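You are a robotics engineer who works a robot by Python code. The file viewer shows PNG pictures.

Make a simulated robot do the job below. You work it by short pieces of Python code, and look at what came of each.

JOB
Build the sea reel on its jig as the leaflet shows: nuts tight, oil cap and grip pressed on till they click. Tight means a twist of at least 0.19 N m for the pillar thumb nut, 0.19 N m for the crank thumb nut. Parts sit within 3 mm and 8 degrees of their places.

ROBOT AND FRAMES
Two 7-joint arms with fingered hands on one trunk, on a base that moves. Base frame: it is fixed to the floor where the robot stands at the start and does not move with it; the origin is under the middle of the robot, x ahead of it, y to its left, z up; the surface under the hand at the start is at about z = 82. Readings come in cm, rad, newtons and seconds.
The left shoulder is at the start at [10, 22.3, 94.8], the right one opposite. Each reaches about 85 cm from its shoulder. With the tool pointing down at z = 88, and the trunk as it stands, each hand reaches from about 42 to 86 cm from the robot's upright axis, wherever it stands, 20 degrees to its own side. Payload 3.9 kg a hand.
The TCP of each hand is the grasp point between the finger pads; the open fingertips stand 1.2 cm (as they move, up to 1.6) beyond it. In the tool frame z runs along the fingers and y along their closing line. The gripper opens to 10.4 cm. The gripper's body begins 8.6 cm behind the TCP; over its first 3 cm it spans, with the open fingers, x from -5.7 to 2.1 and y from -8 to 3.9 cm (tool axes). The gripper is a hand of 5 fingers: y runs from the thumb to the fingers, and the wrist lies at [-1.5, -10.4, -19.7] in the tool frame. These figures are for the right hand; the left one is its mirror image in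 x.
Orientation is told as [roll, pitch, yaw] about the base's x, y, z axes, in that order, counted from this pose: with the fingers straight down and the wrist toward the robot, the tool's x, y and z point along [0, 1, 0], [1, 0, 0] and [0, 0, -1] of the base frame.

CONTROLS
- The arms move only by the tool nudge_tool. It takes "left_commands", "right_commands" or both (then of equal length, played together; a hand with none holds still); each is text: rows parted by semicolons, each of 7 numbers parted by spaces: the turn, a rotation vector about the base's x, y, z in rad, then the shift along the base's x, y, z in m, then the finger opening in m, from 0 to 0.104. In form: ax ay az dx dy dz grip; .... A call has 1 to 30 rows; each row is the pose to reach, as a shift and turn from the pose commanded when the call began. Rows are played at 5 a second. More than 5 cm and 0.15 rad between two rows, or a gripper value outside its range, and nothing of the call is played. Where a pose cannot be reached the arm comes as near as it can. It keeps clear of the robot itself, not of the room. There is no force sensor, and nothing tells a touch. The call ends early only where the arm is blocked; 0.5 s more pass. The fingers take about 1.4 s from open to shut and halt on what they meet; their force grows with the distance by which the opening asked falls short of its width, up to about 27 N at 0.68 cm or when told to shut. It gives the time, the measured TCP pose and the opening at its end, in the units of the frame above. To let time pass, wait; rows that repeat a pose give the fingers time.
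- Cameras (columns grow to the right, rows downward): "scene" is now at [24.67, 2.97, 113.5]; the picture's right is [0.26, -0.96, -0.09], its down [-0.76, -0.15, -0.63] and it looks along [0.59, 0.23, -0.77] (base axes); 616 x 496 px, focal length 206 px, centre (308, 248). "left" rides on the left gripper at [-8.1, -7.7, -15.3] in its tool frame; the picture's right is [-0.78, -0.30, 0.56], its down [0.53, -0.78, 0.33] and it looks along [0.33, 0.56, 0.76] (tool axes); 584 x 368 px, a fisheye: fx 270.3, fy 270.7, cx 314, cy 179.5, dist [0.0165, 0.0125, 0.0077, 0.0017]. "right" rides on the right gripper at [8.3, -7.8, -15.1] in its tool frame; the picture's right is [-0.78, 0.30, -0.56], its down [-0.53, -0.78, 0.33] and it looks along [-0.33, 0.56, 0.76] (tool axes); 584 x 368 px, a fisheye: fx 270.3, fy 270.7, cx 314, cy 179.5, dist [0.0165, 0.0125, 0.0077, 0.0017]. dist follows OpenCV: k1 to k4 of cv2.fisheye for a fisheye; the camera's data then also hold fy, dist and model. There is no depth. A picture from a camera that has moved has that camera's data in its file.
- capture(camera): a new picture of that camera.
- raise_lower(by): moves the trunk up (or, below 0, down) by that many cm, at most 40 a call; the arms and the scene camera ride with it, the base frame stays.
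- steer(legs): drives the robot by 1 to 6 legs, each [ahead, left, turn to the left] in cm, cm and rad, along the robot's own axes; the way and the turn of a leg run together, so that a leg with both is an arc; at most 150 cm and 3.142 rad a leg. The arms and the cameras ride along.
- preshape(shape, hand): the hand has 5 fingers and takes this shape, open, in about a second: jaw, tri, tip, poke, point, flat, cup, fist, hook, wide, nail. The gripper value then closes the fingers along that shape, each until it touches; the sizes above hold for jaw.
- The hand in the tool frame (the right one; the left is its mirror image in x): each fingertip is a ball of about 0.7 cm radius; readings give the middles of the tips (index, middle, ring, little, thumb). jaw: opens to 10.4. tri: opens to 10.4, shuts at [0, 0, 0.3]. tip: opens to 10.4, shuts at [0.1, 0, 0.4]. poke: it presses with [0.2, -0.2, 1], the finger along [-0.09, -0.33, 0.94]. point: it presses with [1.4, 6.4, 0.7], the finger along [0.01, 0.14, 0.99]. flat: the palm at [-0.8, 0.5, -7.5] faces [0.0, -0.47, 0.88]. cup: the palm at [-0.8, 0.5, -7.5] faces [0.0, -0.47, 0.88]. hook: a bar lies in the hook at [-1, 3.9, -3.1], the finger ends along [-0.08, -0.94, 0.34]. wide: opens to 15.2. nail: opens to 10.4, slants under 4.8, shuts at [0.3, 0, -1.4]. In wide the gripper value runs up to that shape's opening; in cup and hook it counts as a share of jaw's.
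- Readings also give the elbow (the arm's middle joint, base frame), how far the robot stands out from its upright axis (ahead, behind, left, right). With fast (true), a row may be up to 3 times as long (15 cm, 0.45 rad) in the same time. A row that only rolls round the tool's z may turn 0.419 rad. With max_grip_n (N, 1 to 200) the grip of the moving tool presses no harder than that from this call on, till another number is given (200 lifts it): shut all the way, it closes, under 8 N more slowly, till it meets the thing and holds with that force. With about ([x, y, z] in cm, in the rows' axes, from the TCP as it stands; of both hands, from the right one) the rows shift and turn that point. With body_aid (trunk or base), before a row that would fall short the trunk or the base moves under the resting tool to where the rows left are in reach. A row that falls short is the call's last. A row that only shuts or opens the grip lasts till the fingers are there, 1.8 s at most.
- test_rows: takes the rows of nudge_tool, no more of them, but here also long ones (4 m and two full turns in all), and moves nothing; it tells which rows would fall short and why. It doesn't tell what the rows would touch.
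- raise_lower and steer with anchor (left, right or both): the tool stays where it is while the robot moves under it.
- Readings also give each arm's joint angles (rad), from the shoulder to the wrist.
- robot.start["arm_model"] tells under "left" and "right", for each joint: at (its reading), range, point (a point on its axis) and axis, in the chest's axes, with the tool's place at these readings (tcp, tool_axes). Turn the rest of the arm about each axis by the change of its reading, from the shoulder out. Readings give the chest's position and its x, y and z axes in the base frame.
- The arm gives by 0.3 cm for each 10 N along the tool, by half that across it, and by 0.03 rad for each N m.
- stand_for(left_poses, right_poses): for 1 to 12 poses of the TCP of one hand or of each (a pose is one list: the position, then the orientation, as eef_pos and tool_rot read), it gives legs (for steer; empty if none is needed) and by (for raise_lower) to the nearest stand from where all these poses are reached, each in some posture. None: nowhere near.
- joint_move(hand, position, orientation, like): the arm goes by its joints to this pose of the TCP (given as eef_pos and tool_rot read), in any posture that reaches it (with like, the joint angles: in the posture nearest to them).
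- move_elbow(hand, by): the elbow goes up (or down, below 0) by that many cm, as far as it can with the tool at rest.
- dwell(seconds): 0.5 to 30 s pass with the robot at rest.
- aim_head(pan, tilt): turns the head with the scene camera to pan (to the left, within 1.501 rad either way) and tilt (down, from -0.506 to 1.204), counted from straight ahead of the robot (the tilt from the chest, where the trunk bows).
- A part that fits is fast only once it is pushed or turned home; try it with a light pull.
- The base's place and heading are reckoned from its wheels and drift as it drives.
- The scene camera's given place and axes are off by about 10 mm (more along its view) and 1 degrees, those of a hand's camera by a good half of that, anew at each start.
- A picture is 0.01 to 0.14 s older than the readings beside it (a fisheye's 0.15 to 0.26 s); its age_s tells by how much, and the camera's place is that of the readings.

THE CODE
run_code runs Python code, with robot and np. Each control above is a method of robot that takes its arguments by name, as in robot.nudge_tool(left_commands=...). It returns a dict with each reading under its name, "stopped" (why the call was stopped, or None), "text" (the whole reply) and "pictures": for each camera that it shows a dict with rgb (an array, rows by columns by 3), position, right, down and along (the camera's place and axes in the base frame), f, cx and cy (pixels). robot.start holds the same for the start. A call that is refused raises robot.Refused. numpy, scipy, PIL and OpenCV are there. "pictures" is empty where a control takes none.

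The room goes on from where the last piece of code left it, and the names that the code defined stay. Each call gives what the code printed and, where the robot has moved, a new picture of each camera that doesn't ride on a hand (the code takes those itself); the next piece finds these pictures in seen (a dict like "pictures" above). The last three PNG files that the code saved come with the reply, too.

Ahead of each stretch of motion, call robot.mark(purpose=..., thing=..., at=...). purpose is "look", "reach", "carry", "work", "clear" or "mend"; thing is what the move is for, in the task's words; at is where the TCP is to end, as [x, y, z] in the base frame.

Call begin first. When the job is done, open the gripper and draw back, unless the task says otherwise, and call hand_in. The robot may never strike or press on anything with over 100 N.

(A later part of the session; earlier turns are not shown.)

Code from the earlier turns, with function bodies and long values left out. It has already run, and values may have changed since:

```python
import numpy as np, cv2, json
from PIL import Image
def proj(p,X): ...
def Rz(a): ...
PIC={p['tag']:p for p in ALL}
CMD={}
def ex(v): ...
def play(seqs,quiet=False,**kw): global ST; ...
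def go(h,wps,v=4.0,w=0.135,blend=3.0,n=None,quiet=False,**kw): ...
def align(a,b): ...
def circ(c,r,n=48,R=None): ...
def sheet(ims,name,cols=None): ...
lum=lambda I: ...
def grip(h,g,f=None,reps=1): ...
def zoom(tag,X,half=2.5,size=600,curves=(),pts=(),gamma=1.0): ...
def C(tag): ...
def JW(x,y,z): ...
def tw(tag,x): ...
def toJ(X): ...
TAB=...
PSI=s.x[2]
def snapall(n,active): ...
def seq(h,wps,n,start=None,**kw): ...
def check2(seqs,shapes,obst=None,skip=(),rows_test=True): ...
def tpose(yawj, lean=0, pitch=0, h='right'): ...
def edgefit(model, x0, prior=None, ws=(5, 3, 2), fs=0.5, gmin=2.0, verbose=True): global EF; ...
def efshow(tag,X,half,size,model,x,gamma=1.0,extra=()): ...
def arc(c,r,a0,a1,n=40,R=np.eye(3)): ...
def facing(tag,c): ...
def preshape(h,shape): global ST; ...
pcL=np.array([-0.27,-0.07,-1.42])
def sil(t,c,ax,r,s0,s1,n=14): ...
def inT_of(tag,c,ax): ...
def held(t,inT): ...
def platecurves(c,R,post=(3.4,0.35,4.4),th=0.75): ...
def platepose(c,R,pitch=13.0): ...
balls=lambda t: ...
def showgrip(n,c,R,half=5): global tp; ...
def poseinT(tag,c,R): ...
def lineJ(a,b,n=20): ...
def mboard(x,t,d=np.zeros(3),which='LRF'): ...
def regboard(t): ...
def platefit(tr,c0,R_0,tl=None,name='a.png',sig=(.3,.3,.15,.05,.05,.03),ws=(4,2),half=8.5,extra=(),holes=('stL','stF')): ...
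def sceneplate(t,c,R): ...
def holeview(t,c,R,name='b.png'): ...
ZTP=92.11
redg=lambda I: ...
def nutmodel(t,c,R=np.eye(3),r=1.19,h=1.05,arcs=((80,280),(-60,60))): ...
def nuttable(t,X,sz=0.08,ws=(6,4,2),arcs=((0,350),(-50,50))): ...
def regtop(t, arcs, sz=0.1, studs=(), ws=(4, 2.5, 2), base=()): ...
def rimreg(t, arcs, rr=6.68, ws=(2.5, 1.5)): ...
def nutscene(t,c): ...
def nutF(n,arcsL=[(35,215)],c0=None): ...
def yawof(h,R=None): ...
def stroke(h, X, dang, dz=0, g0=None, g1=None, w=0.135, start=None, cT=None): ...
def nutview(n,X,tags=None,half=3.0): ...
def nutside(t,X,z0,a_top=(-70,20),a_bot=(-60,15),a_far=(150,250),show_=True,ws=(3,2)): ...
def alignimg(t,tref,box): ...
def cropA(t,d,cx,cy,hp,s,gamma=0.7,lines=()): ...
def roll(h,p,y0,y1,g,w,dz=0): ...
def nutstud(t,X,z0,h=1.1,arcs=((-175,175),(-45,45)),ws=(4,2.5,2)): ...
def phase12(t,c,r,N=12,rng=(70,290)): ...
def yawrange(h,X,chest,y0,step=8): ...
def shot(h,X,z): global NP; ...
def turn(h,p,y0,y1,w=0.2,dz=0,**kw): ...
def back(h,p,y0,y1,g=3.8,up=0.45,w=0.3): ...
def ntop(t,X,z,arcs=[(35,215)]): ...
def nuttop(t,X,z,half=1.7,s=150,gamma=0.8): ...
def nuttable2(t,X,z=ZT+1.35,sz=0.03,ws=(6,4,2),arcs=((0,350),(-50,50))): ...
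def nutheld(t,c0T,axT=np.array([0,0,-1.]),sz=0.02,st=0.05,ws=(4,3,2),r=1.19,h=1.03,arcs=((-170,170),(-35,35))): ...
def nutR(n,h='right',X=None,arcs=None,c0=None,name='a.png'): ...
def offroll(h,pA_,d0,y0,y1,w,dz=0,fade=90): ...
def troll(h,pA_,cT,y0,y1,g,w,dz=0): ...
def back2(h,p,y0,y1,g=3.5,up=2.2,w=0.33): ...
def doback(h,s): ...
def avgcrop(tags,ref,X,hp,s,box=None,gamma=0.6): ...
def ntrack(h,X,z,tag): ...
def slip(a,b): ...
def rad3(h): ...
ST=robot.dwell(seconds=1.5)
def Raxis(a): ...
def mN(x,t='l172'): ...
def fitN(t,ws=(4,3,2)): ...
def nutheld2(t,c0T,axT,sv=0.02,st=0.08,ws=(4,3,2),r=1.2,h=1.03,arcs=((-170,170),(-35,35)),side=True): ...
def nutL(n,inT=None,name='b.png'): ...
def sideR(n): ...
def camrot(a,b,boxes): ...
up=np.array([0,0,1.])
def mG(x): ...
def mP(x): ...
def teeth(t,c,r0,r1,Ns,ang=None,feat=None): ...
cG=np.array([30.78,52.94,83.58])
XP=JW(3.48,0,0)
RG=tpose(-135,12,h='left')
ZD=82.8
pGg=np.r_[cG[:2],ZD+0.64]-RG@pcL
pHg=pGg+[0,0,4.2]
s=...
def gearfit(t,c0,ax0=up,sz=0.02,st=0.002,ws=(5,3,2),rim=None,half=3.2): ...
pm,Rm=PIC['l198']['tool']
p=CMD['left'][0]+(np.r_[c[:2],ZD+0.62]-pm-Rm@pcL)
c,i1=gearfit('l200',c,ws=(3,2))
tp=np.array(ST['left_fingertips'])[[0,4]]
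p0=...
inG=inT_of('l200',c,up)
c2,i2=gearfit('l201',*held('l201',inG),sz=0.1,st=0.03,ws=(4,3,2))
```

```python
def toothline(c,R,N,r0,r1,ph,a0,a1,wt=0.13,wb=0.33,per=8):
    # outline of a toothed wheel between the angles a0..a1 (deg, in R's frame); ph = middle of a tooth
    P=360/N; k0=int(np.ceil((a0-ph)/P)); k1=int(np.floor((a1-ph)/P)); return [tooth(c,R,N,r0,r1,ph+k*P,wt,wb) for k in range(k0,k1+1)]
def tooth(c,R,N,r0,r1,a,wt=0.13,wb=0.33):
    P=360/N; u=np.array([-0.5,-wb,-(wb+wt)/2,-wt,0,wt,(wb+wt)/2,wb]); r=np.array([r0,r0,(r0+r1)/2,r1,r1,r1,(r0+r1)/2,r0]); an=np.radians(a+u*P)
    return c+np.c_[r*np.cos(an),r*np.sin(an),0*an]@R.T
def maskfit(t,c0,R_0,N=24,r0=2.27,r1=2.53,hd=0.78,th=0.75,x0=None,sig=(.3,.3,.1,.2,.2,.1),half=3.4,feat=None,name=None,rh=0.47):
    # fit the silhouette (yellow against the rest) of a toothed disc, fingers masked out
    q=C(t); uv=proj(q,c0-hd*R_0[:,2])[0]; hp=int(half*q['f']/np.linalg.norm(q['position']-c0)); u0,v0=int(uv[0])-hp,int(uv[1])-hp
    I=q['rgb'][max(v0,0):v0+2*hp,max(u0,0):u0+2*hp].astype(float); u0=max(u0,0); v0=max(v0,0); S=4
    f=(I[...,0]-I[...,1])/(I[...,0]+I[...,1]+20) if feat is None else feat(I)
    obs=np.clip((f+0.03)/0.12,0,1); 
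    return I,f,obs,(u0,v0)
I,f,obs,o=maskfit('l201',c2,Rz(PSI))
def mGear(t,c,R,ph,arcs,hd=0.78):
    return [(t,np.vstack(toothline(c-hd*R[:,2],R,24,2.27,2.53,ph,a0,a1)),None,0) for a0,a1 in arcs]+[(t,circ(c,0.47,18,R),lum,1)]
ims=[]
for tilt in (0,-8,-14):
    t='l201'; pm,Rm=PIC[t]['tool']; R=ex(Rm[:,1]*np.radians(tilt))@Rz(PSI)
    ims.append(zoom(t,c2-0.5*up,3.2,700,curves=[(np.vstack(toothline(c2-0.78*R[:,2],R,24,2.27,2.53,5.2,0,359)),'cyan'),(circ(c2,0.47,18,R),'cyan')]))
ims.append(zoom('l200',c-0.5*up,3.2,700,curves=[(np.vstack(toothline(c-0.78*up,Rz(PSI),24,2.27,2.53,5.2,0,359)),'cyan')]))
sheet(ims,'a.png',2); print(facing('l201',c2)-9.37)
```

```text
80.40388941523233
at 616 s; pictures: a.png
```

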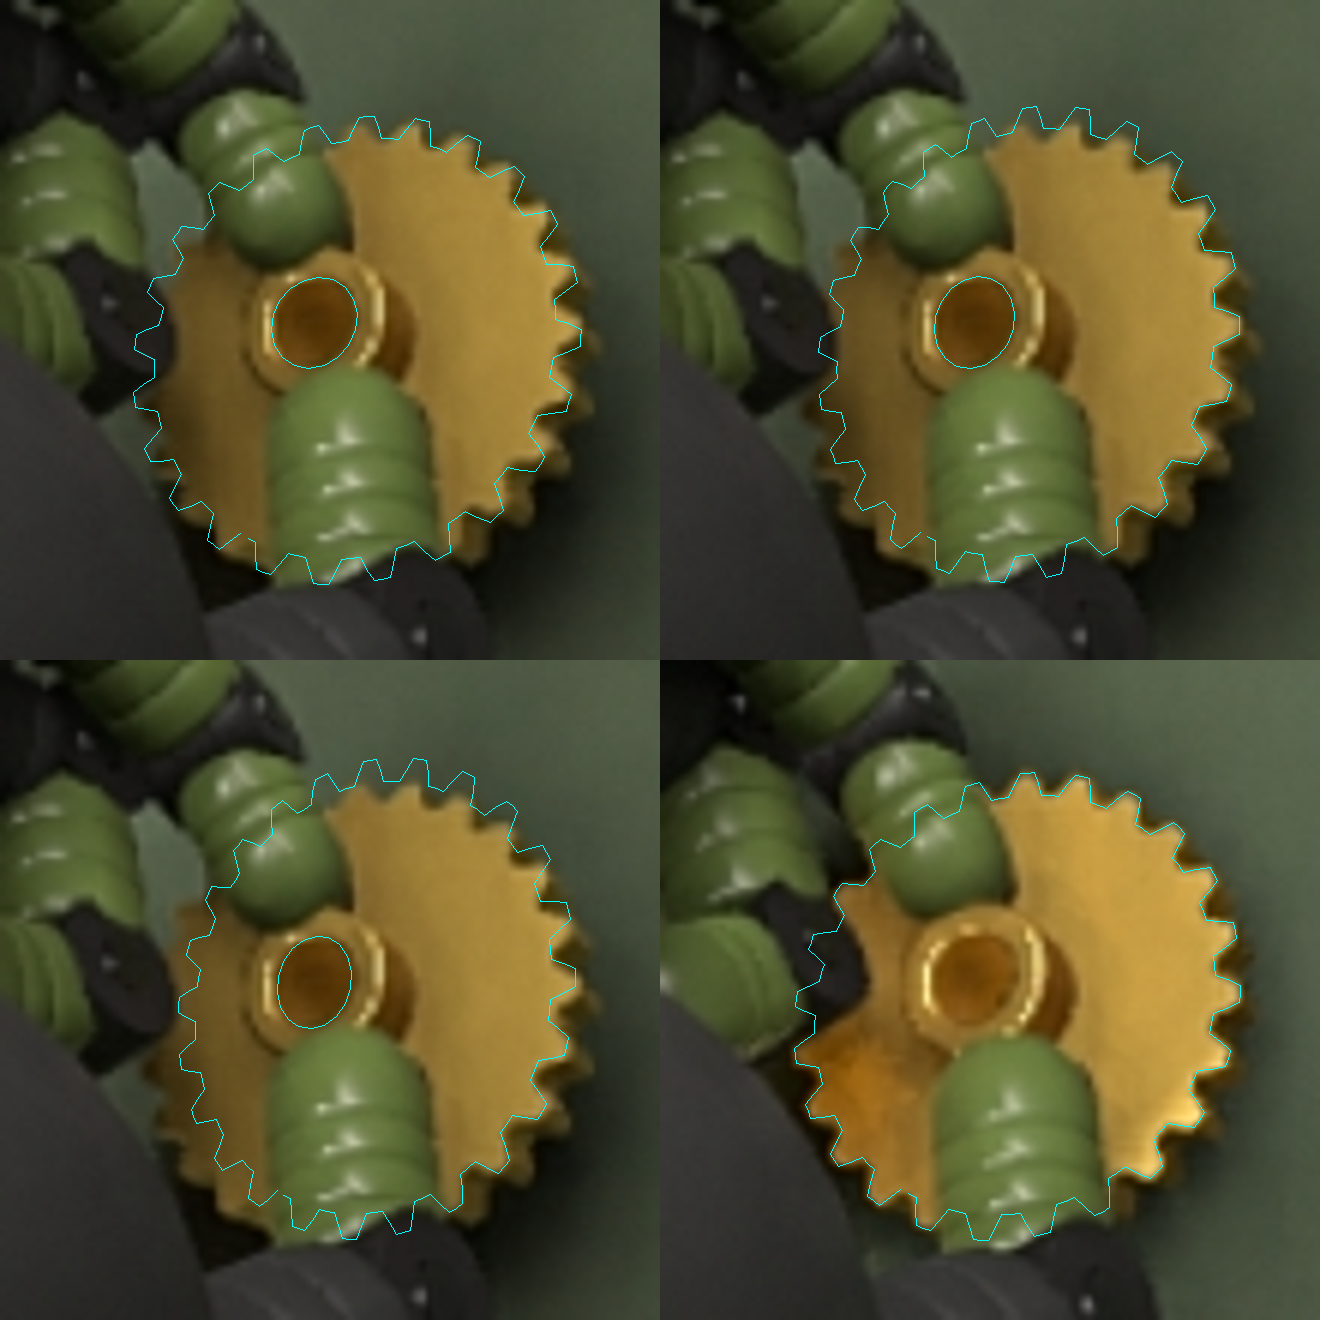

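```python
def gearpose(t,c0,R_0,arcsT=((-15,105),(215,265)),ws=(3,2,1.5),sig=(.2,.2,.12,.1,.1,.06),ph=5.2,hd=0.78):
    a=facing(t,c0)-np.degrees(np.arctan2(R_0[1,0],R_0[0,0])); arcs=[(a+a0,a+a1) for a0,a1 in arcsT]
    m=lambda x:mGear(t,c0+x[:3],ex(x[3:6])@R_0,ph,arcs,hd)
    x=edgefit(m,np.zeros(6),prior=lambda x:x/np.array(sig),ws=ws,gmin=1)
    c=c0+x[:3]; R=ex(x[3:6])@R_0; iT=poseinT(t,c,R); print(t,'hub top in tool',iT[0],'axis in tool',np.round(iT[1][:,2],3),'axis jig',np.round(Rz(-PSI)@R[:,2],3),'spin',np.round(np.degrees(np.arctan2(R[1,0],R[0,0])-PSI),1))
    return c,R,iT,efshow(t,c-0.5*up,3.2,700,m,x)
_,_,_,i1=gearpose('l200',c,Rz(PSI))
pm,Rm=PIC['l201']['tool']
cg,Rg,inG,i2=gearpose('l201',c2,ex(Rm[:,1]*np.radians(-2)+Rm[:,0]*np.radians(0))@Rz(PSI))
cg,Rg,inG,i2=gearpose('l201',cg,Rg)
sheet([i1,i2],'a.png')
```

```text
fit [ 0.01  0.02  0.02 -0.01 -0.01  0.01] mad 0.39 n [64, 23, 18]
l200 hub top in tool [-0.34 -0.06 -1.44] axis in tool [-0.22  0.   -0.98] axis jig [-0.01  0.01  1.  ] spin 0.4
fit [ 0.   -0.04 -0.08 -0.01 -0.04  0.05] mad 0.43 n [63, 20, 19]
l201 hub top in tool [-0.33 -0.08 -1.33] axis in tool [-0.21  0.01 -0.98] axis jig [-0.01 -0.01  1.  ] spin 3.0
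fit [ 0.   -0.01 -0.01  0.    0.01 -0.  ] mad 0.45 n [63, 18, 19]
l201 hub top in tool [-0.32 -0.07 -1.32] axis in tool [-0.2   0.01 -0.98] axis jig [-0.   -0.01  1.  ] spin 2.8
at 616 s; pictures: a.png
```

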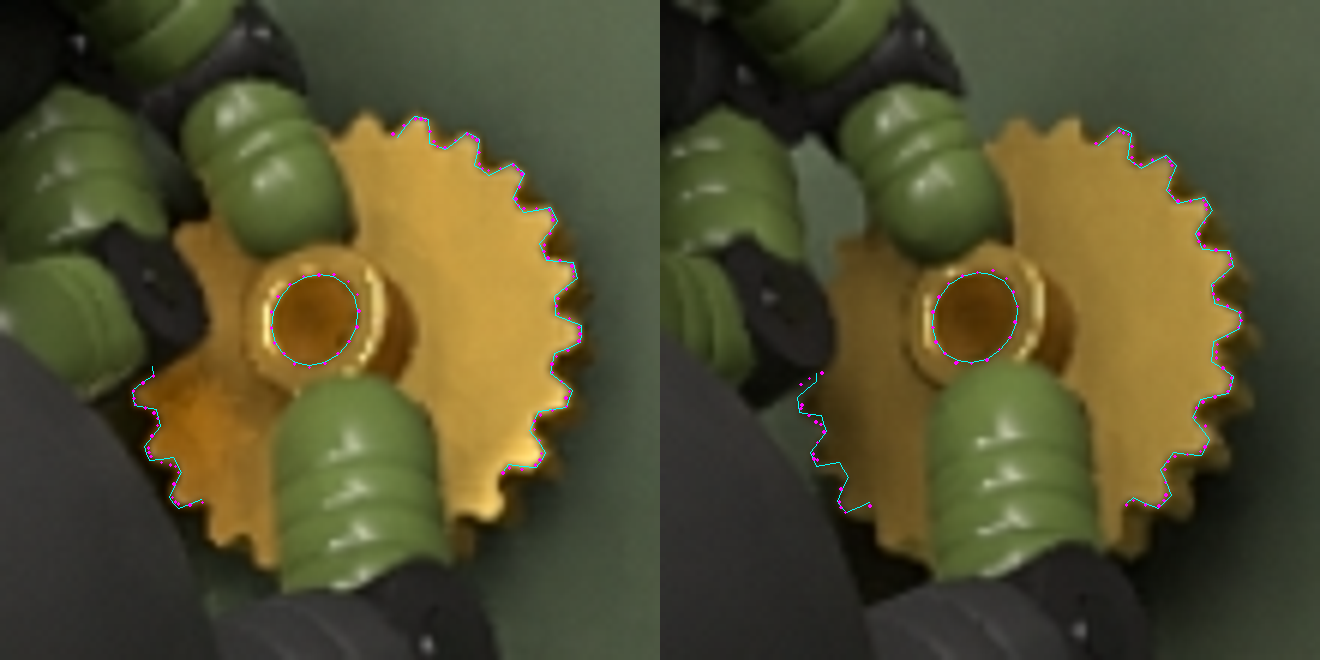

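```python
ST=robot.dwell(seconds=1.0); snapall(202,'left'); NP=203; print(ST['left_fingertips'])
def heldR(t,iT): return tw(t,iT[0]),PIC[t]['tool'][1]@iT[1]
cg,Rg,inG,i2=gearpose('l202',*heldR('l202',inG))
ZPOST=96.95
Rh=align(RG@inG[1][:,2],up)@RG
ph=XP+[0,0,ZPOST+0.6+1.53]-Rh@inG[0]; print(ph)
p0=CMD['left'][0]
s=seq('left',[(np.r_[p0[:2],95],),(JW(3,9,ph[2]+2),Rh),(ph+[0,0,1.3],Rh),(ph,Rh)],None,v=2.2,blend=3)
TAB.pop('gear'); TAB.pop('ghub')
check2({'left':s},{'left':('nail',1.3),'right':('tri',3.3)})
print([np.round(toJ(q_+R_@inG[0])[0],1) for q_,R_,g in s])
```

```text
[[-0.32, 1.19, -1.29], [0.92, -0.25, -5.77], [2.49, -0.43, -6.54], [3.73, -0.47, -6.99], [-0.26, -1.41, -1.57]]
fit [ 0.    0.03  0.02  0.01 -0.01  0.03] mad 0.41 n [63, 23, 19]
l202 hub top in tool [-0.34 -0.1  -1.34] axis in tool [-0.2   0.03 -0.98] axis jig [-0.02 -0.02  1.  ] spin 4.3
[40.67 33.91 97.7 ]
17 rows {'left': (1.61, 'post', 'ttip', 16), 'right': (99,), 'both': (8.6, 16)}
every row is in reach
[array([-3.4, 20.5, 87.1]), array([-3.4, 20.5, 89.2]), array([-3.4, 20.5, 91.4]), array([-3.4, 20.5, 93.5]), array([-3.1, 20.1, 95.5]), array([-2.4, 18.8, 97. ]), array([-1.4, 17.1, 97.8]), array([-0.4, 15.3, 98.5]), array([ 0.5, 13.6, 99.2]), array([  1.5,  11.9, 100. ]), array([  2.4,  10. , 100.6]), array([  3. ,   8. , 100.9]), array([  3.2,   5.9, 100.8]), array([  3.3,   3.8, 100.7]), array([  3.4,   1.7, 100.4]), array([ 3.5,  0.1, 99.9]), array([ 3.5,  0. , 99.1])]
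at 617 s; pictures: scene
```

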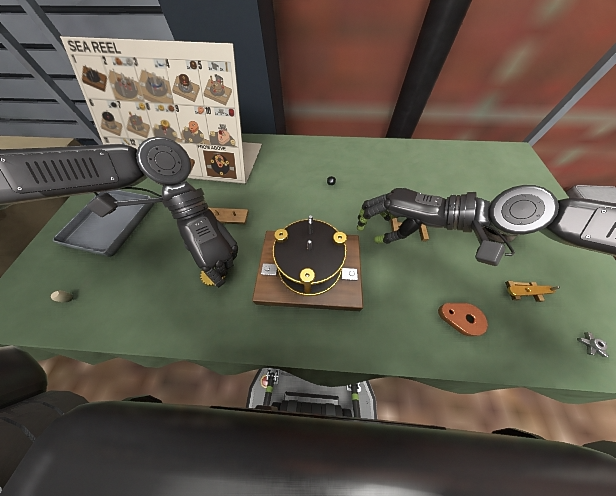

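```python
robot.mark(purpose='carry',thing='big gear',at=[float(x) for x in ph])
play({'left':s}); snapall(203,'left'); NP=204; print(ST['left_fingertips'])
sheet([Image.fromarray(PIC['l203']['rgb']).resize((1168,736))]+[zoom(t,XP+[0,0,97.3],3.5,736) for t in ('r203','s203')],'a.png',2)
```

```text
left t=621.4 pos [40.63 33.77 97.71] err [-0.04 -0.14  0.01] rerr [ 0.07 -0.23 -0.3 ] gap 1.06
[[-0.32, 1.19, -1.29], [0.92, -0.25, -5.77], [2.7, -0.47, -6.59], [3.73, -0.47, -6.99], [-0.23, -1.4, -1.52]]
at 621 s; pictures: scene
```

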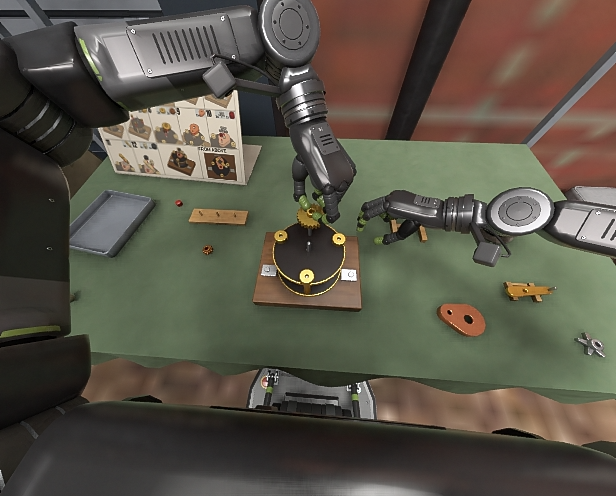

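View /workdir/runs/start0/a.png

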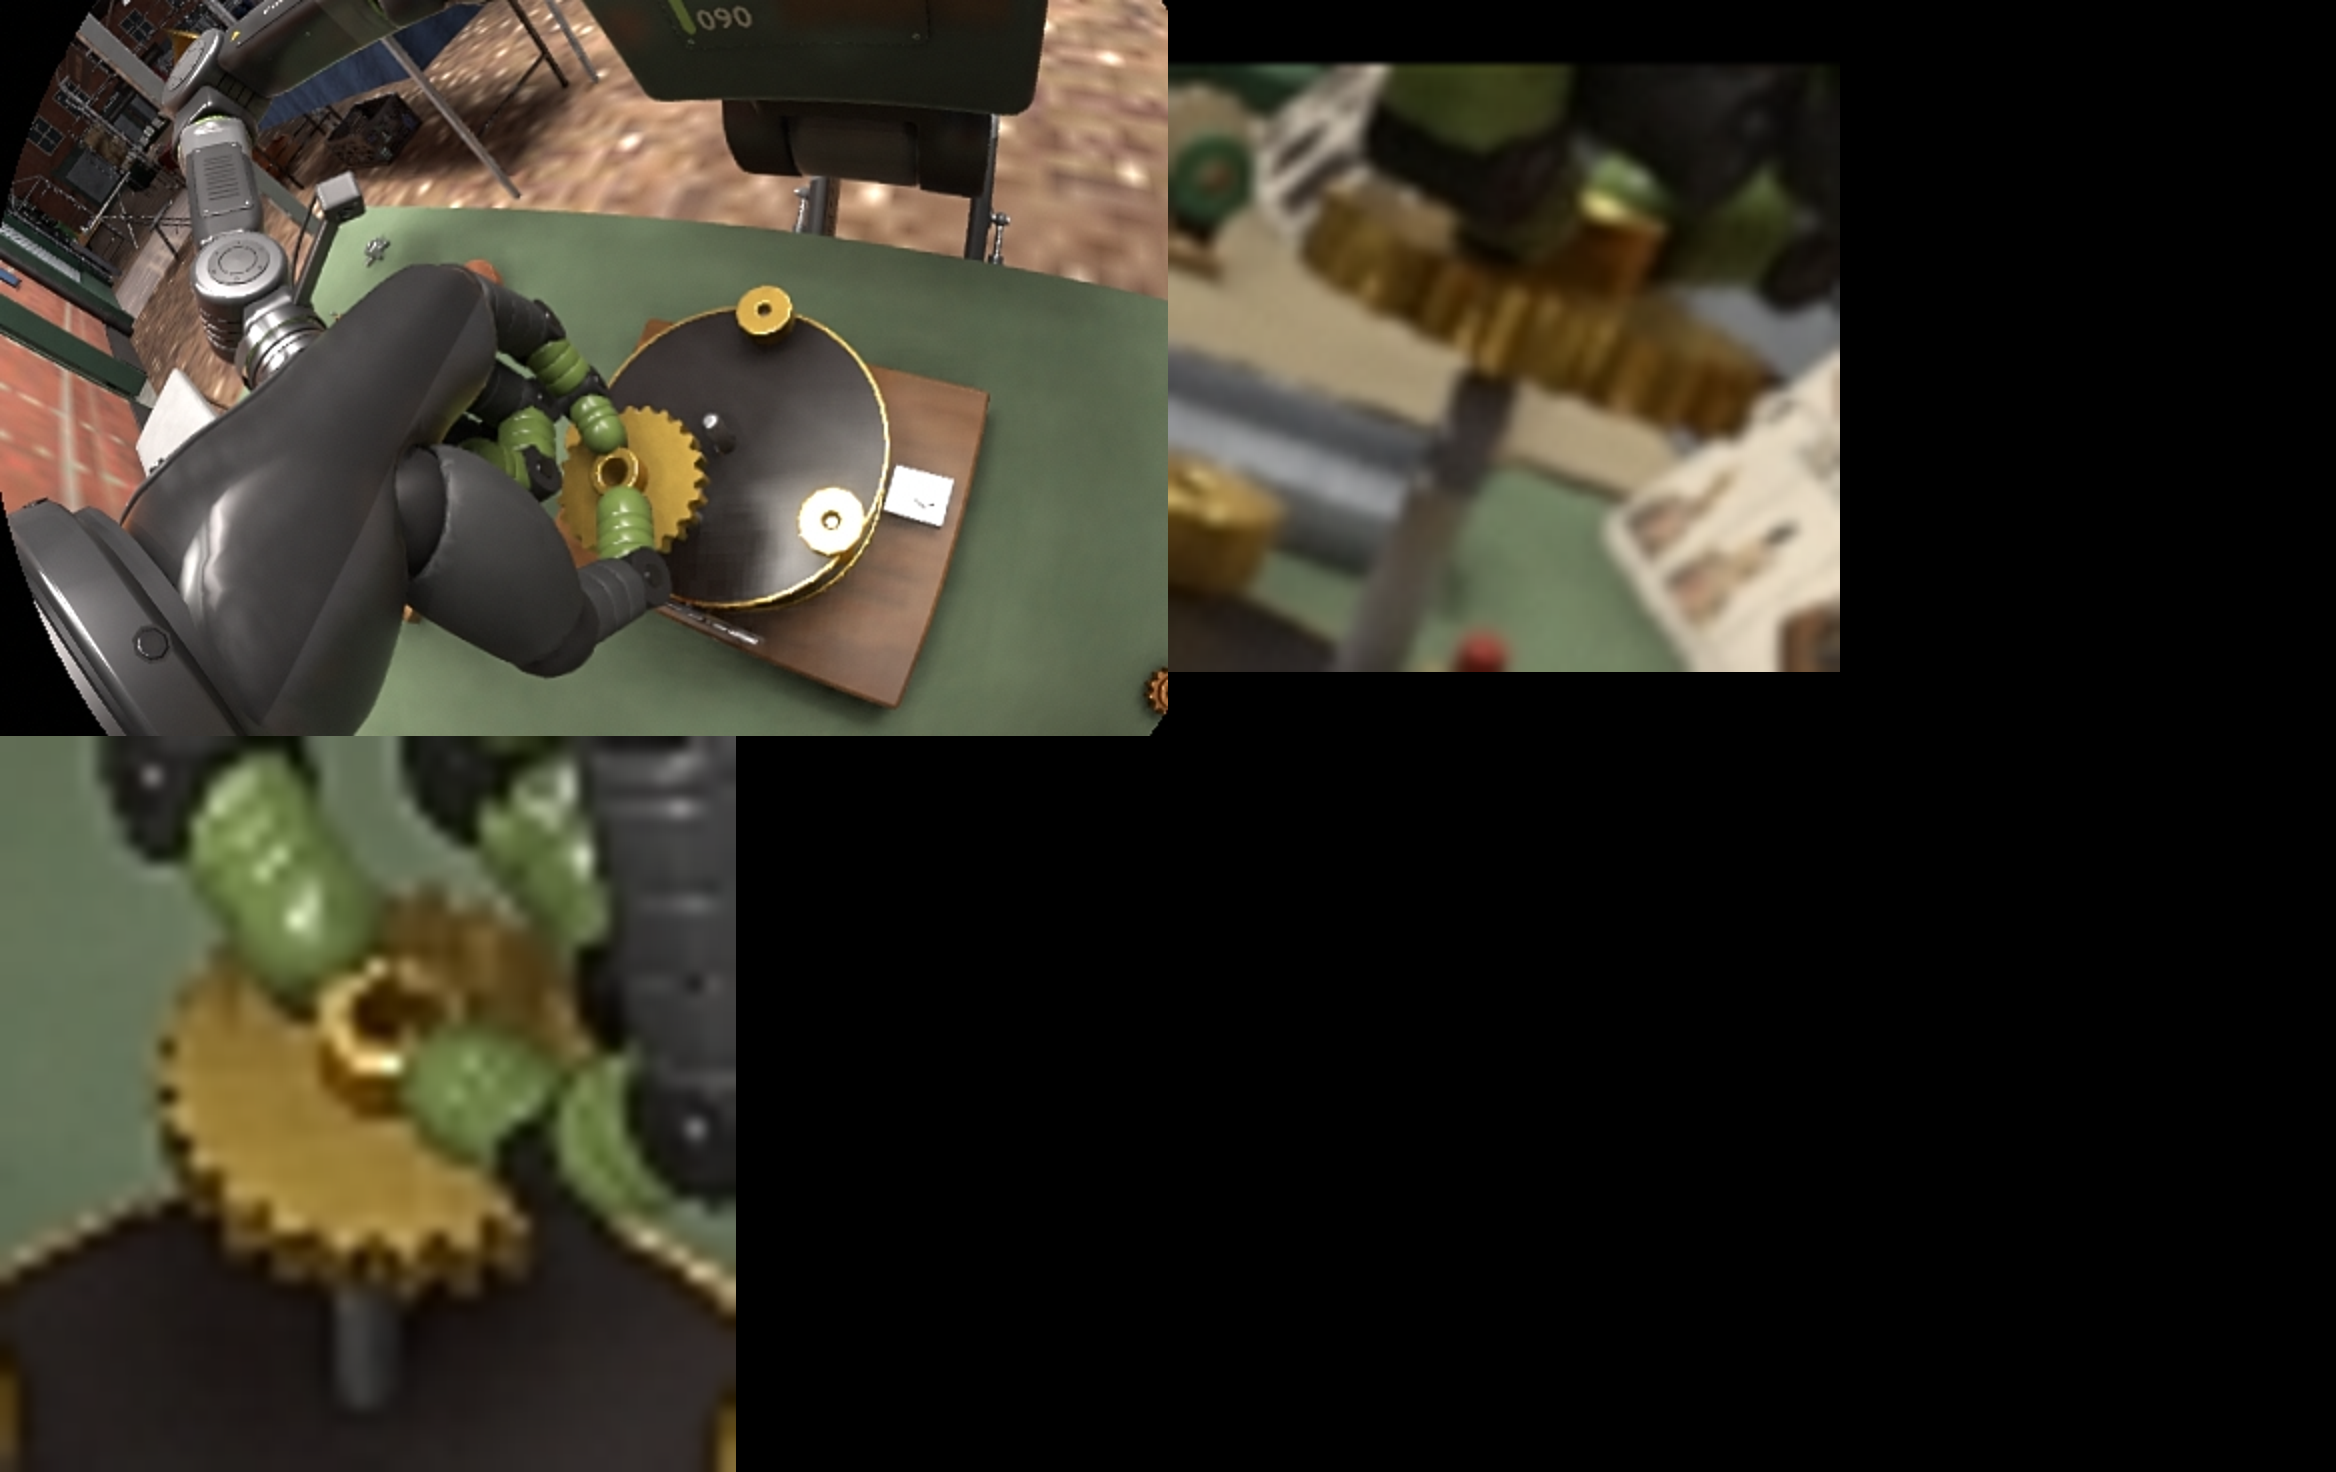

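```python
regtop('l182',[(20,50),(90,165),(195,270),(305,350)]); regtop('l197',[(-55,45)],sz=0.05); regtop('r198',[(-160,-90),(-50,-25)]); rimreg('s198',[(90,165),(195,275),(305,400)]); regtop('l172',[(20,165)])
def postfit(c0,zs,r,tags,wt=None):
    m=lambda x:[(t,L,None,0) for t in tags for L in sil(t,c0+np.r_[x[:2],0],up,x[2],*zs,10)]
    x=edgefit(m,[0,0,r],prior=lambda x:[x[0]/.15,x[1]/.15,(x[2]-r)/.02],ws=(2.5,2),gmin=1.5); print(toJ(c0+np.r_[x[:2],0]))
    return c0+np.r_[x[:2],0],[efshow(t,c0+[0,0,np.mean(zs)],2.2,450,m,x,extra=[(circ(c0+np.r_[x[:2],zs[1]+0.2],r*0.8),'red')]) for t in tags]
XP,i1=postfit(JW(3.5,0,0),(94.2,96.7),0.4,('l182','l197','r198','l172'))
XS,i2=postfit(JW(0,0,0),(93,94.4),0.4,('l182','l197','r198','l172'))
sheet(i1+i2,'a.png',4)
def gearL(n,name='b.png'):
    tl,tr,ts='l%d'%n,'r%d'%n,'s%d'%n
    regtop(tl,[(15,50),(90,165),(195,250)]); regtop(tr,[(-160,-90),(-50,-25)]); rimreg(ts,[(90,165),(195,275),(305,335),(25,55)])
    c,R,iT,im=gearpose(tl,*heldR(tl,inG),sig=(.15,.15,.04,.05,.05,.06)); print('top',toJ(c),'bottom',toJ(c-1.53*R[:,2]),'post',toJ(XP))
    cv=[(circ(XP+[0,0,ZPOST],0.4),'red'),(circ(XP+[0,0,ZTP],0.4),'red'),(circ(c,0.8,30,R),'cyan'),(circ(c-0.78*R[:,2],2.53,60,R),'cyan'),(circ(c-1.53*R[:,2],2.53,60,R),'cyan'),(circ(c-1.53*R[:,2],0.47,60,R),'yellow')]
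    sheet([im]+[zoom(t,c-up,3.3,700,curves=cv) for t in (tr,ts)],name); return c,R,iT
cg,Rg,iT=gearL(203)
```

```text
fit [ 0.18 -0.17 -0.13] mad 0.42 n [11, 25, 30, 15]
fit [-0.14 -0.07 -0.01] mad 0.15 n [26]
fit [ 0.04  0.03 -0.07] mad 0.08 n [28, 10]
fit [ 0.05 -0.02  6.46] mad 0.14 n [25, 25, 28]
fit [-0.06 -0.08 -0.04] mad 0.12 n [58]
fit [ 0.03 -0.01  0.37] mad 0.42 n [5, 8, 9, 7, 3, 8, 5, 9]
[[ 3.53 -0.01  0.  ]]
fit [-0.01 -0.07  0.38] mad 0.51 n [7, 8, 7, 10, 10, 10, 10, 10]
[[-0.02 -0.07  0.  ]]
fit [ 0.13 -0.21  0.02] mad 0.17 n [13, 28, 20]
fit [-0.01  0.05  0.07] mad 0.08 n [28, 10]
fit [ 0.02 -0.04  6.47] mad 0.17 n [25, 25, 8, 8]
fit [ 0.02 -0.01  0.02  0.01 -0.01 -0.03] mad 0.45 n [64, 21, 19]
l203 hub top in tool [-0.33 -0.1  -1.37] axis in tool [-0.2   0.04 -0.98] axis jig [-0.01 -0.01  1.  ] spin 2.4
top [[ 3.52 -0.36 99.1 ]] bottom [[ 3.54 -0.34 97.57]] post [[ 3.53 -0.01  0.  ]]
at 621 s; pictures: a.png, b.png
```

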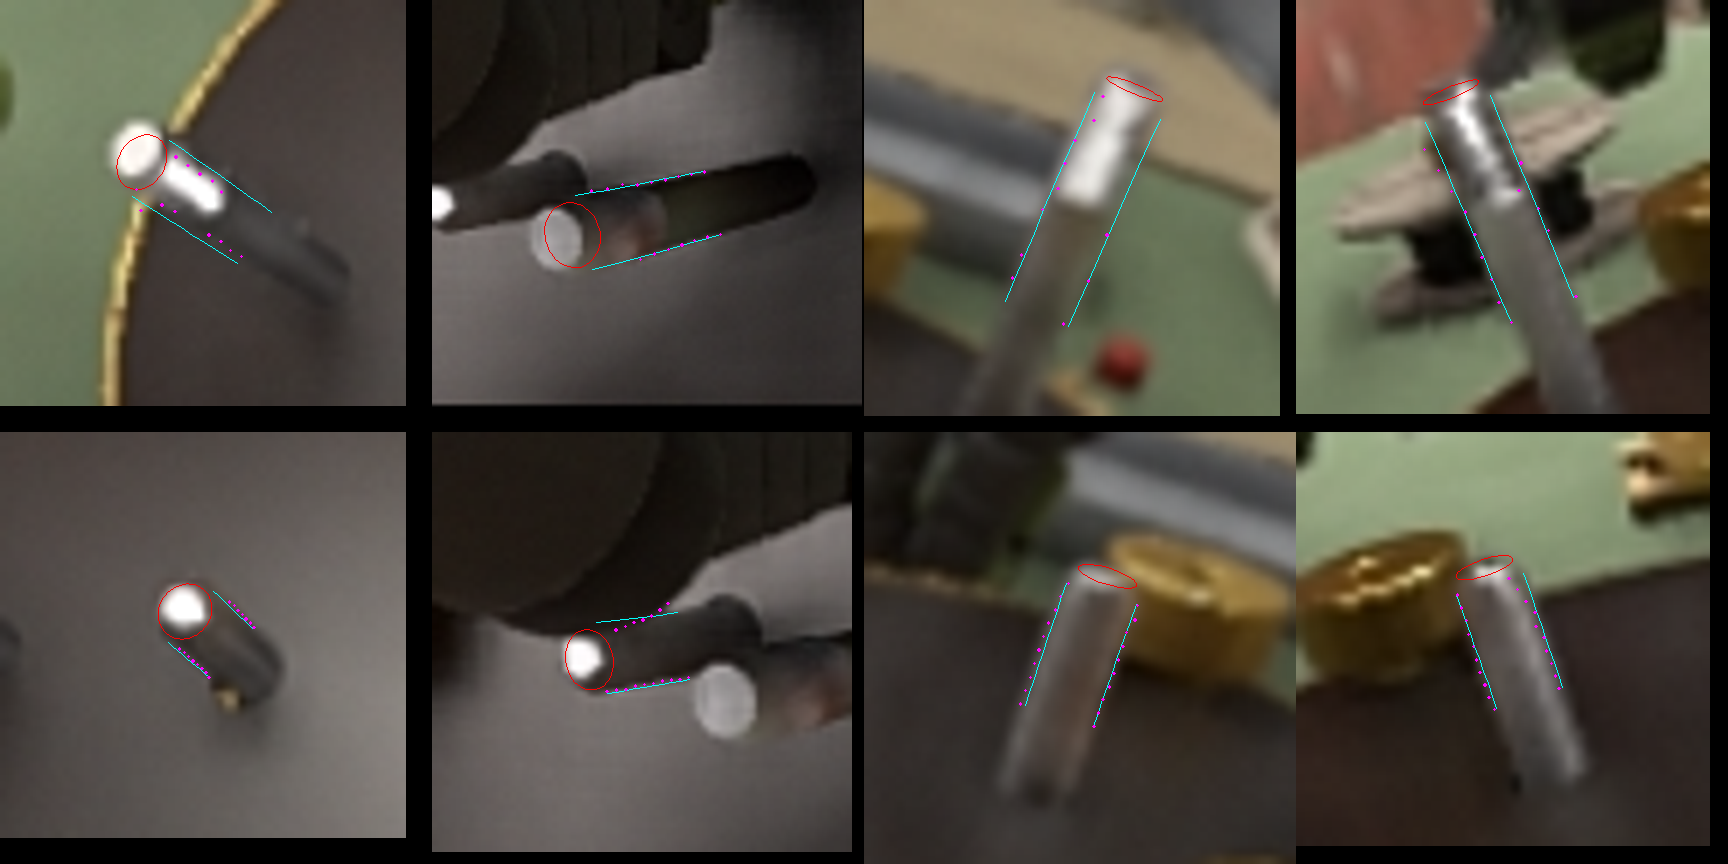

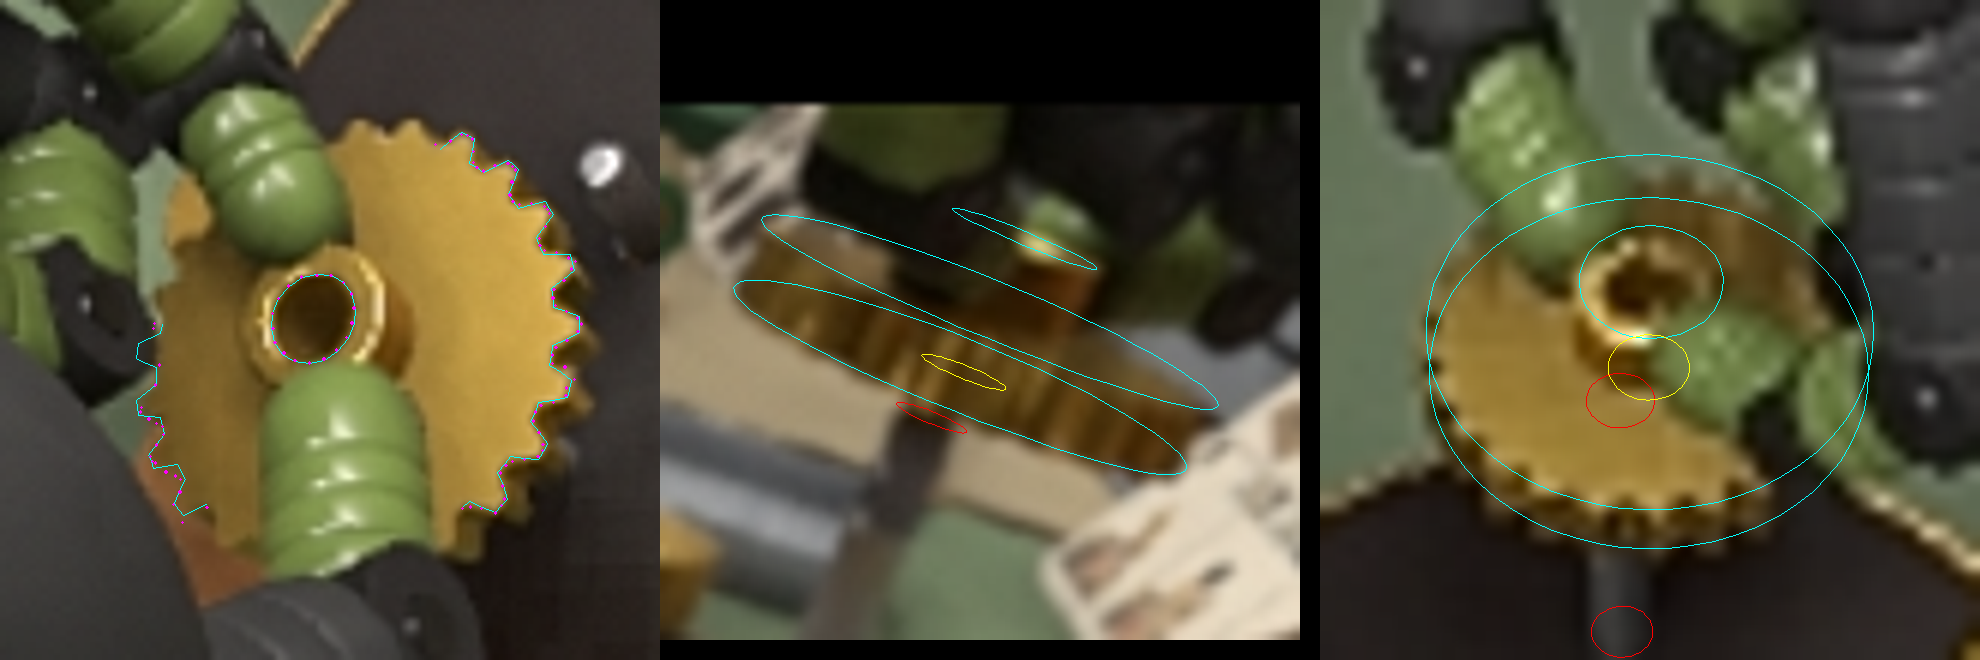

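```python
p=CMD['left'][0]+Rz(PSI)@np.array([-0.04,0.3,-0.33]); inG=iT
robot.mark(purpose='carry',thing='big gear',at=[float(x) for x in p])
go('left',[(p,)],n=2); snapall(204,'left'); NP=205
cg,Rg,iT=gearL(204)
```

```text
left t=622.0 pos [40.63 34.11 97.42] err [ 0.05 -0.09  0.05] rerr [ 0.07 -0.23 -0.3 ] gap 1.06
fit [-0.06 -0.18  0.03] mad 0.12 n [14, 30, 20]
fit [-0.01  0.04  0.07] mad 0.09 n [28, 10]
fit [ 0.03 -0.03  6.46] mad 0.19 n [25, 25, 9, 8]
fit [-0.    0.01  0.01  0.01 -0.    0.  ] mad 0.44 n [63, 17, 19]
l204 hub top in tool [-0.33 -0.1  -1.38] axis in tool [-0.2   0.05 -0.98] axis jig [-0.02 -0.02  1.  ] spin 2.3
top [[ 3.41 -0.03 98.86]] bottom [[ 3.44  0.   97.33]] post [[ 3.53 -0.01  0.  ]]
at 622 s; pictures: scene, b.png
```

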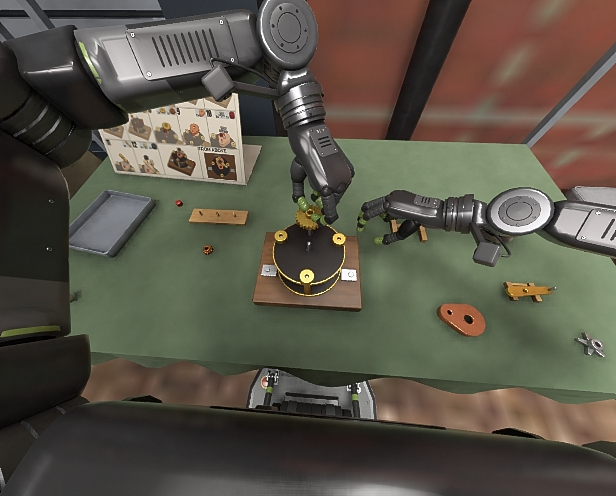

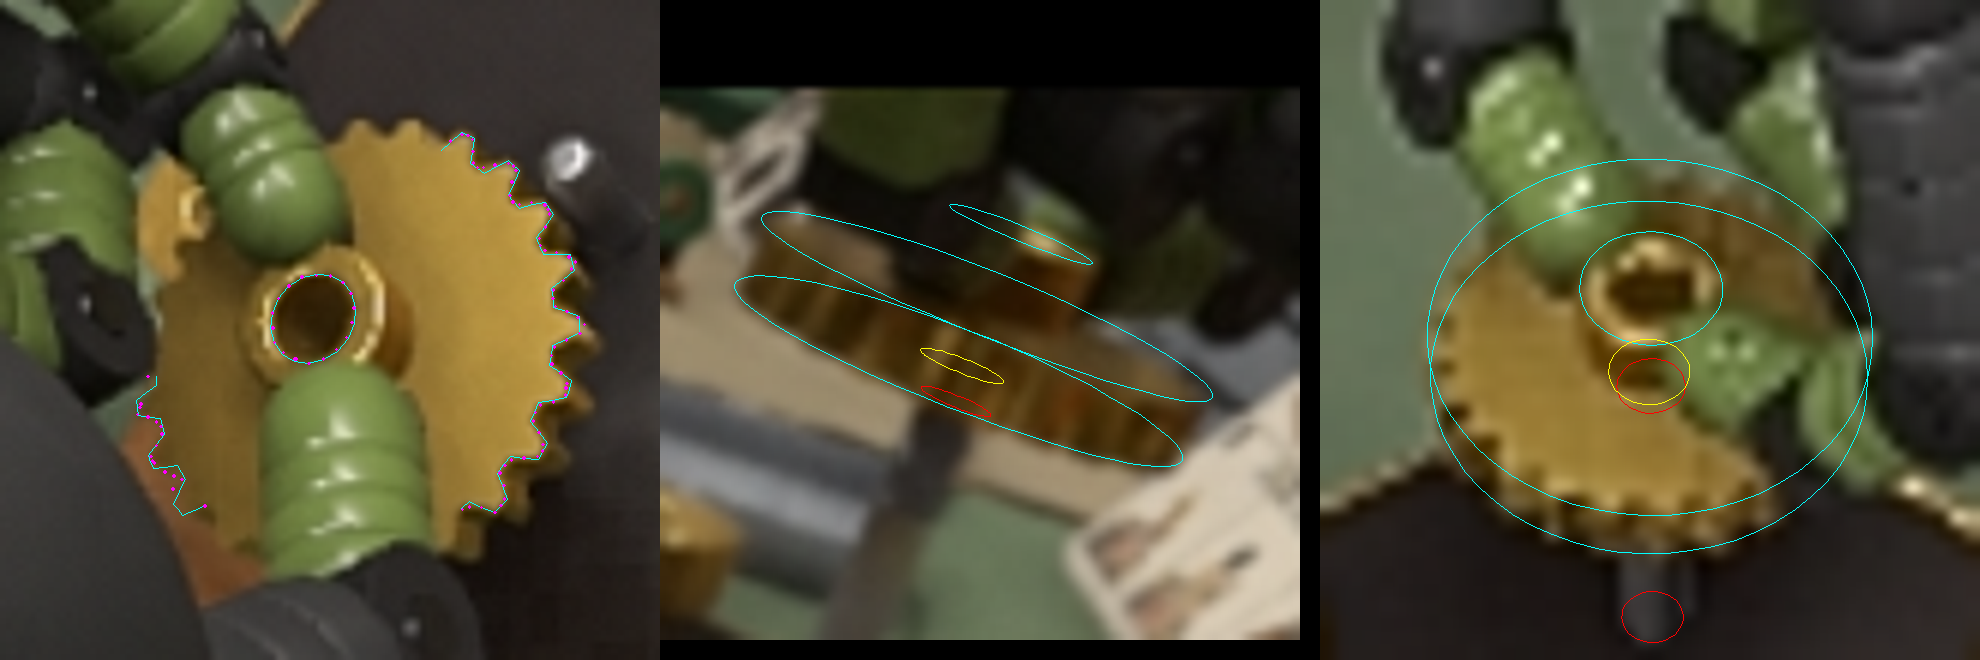

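```python
import inspect
p,R=CMD['left']
robot.mark(purpose='carry',thing='big gear',at=list(map(float,p+[0,0,-5.15])))
sh=Rz(PSI)@np.array([-0.02,0,0])
play({'left':[(p+sh*min(1,k/2)+np.array([0,0,-0.16*k]),R,0.0) for k in range(1,6)]},max_grip_n=7)
snapall(NP,'left'); c,Rg,iT=gearL(NP); NP+=1
```

```text
left t=623.5 pos [40.71 34.18 96.58] err [ 0.15 -0.02  0.01] rerr [ 0.07 -0.23 -0.3 ] gap 1.06
fit [-0.11 -0.16  0.05] mad 0.18 n [14, 30, 20]
fit [-0.01  0.05  0.1 ] mad 0.13 n [28, 10]
fit [ 0.01 -0.02  6.47] mad 0.12 n [25, 26, 6, 8]
fit [ 0.01 -0.01 -0.   -0.01 -0.01 -0.01] mad 0.43 n [63, 17, 18]
l205 hub top in tool [-0.32 -0.1  -1.37] axis in tool [-0.21  0.05 -0.98] axis jig [-0.03 -0.01  1.  ] spin 1.8
top [[ 3.41  0.08 97.99]] bottom [[ 3.45  0.09 96.46]] post [[ 3.53 -0.01  0.  ]]
at 624 s; pictures: scene, b.png
```

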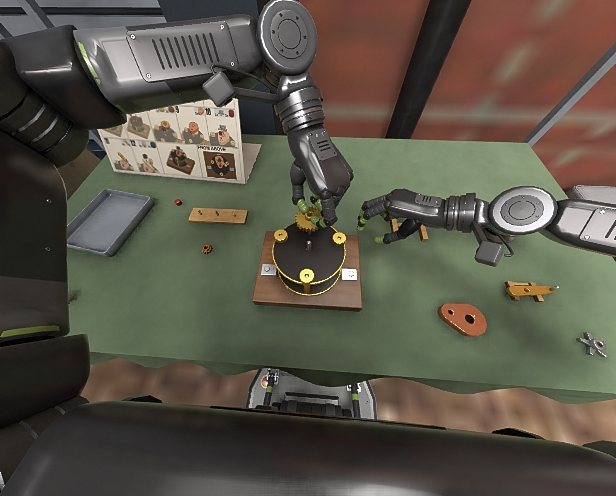

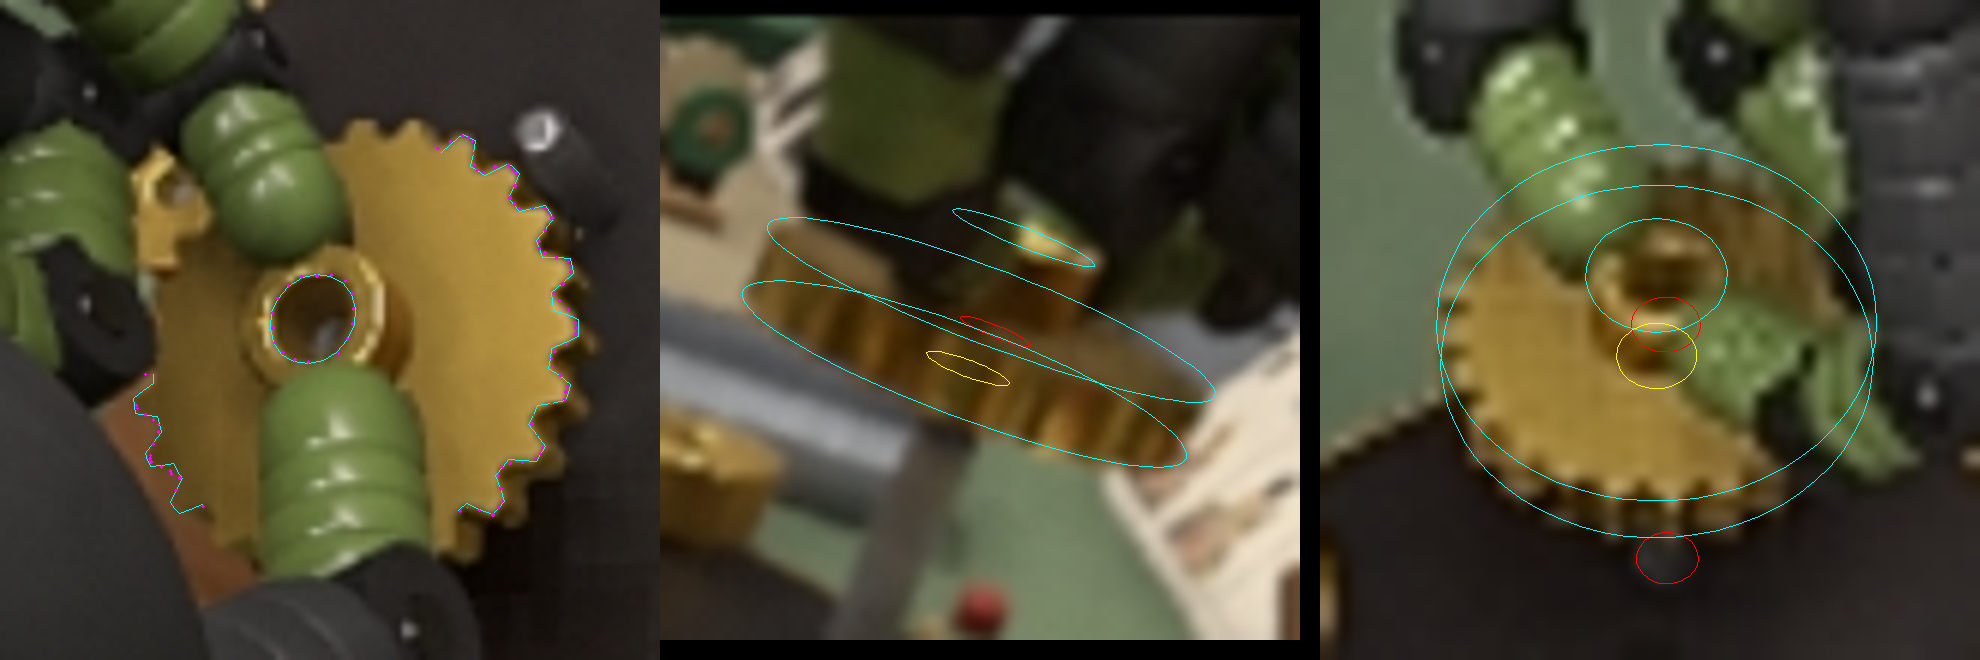

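```python
p,R=CMD['left']
sh=Rz(PSI)@np.array([0.0,-0.05,0])
zs=[0.3,0.7,1.2,1.8,2.4,3.0,3.5,3.85,4.1,4.25]
play({'left':[(p+sh*min(1,(k+1)/2)+np.array([0,0,-z]),R,0.0) for k,z in enumerate(zs)]},max_grip_n=7)
snapall(NP,'left'); c,Rg,iT=gearL(NP); NP+=1
```

```text
left t=625.8 pos [40.45 34.01 92.31] err [-0.12 -0.14 -0.01] rerr [ 0.07 -0.23 -0.3 ] gap 1.06
fit [-0.01 -0.07  0.2 ] mad 0.15 n [11, 29, 20]
fit [0.01 0.06 0.07] mad 0.07 n [28, 10]
fit [ 0.01 -0.03  6.47] mad 0.16 n [25, 26, 4, 8]
fit [ 0.01 -0.   -0.   -0.01  0.   -0.01] mad 0.44 n [64, 23, 11]
l206 hub top in tool [-0.32 -0.1  -1.36] axis in tool [-0.2   0.04 -0.98] axis jig [-0.01 -0.01  1.  ] spin 1.9
top [[ 3.38  0.02 93.87]] bottom [[ 3.4   0.03 92.34]] post [[ 3.53 -0.01  0.  ]]
at 626 s; pictures: scene
```

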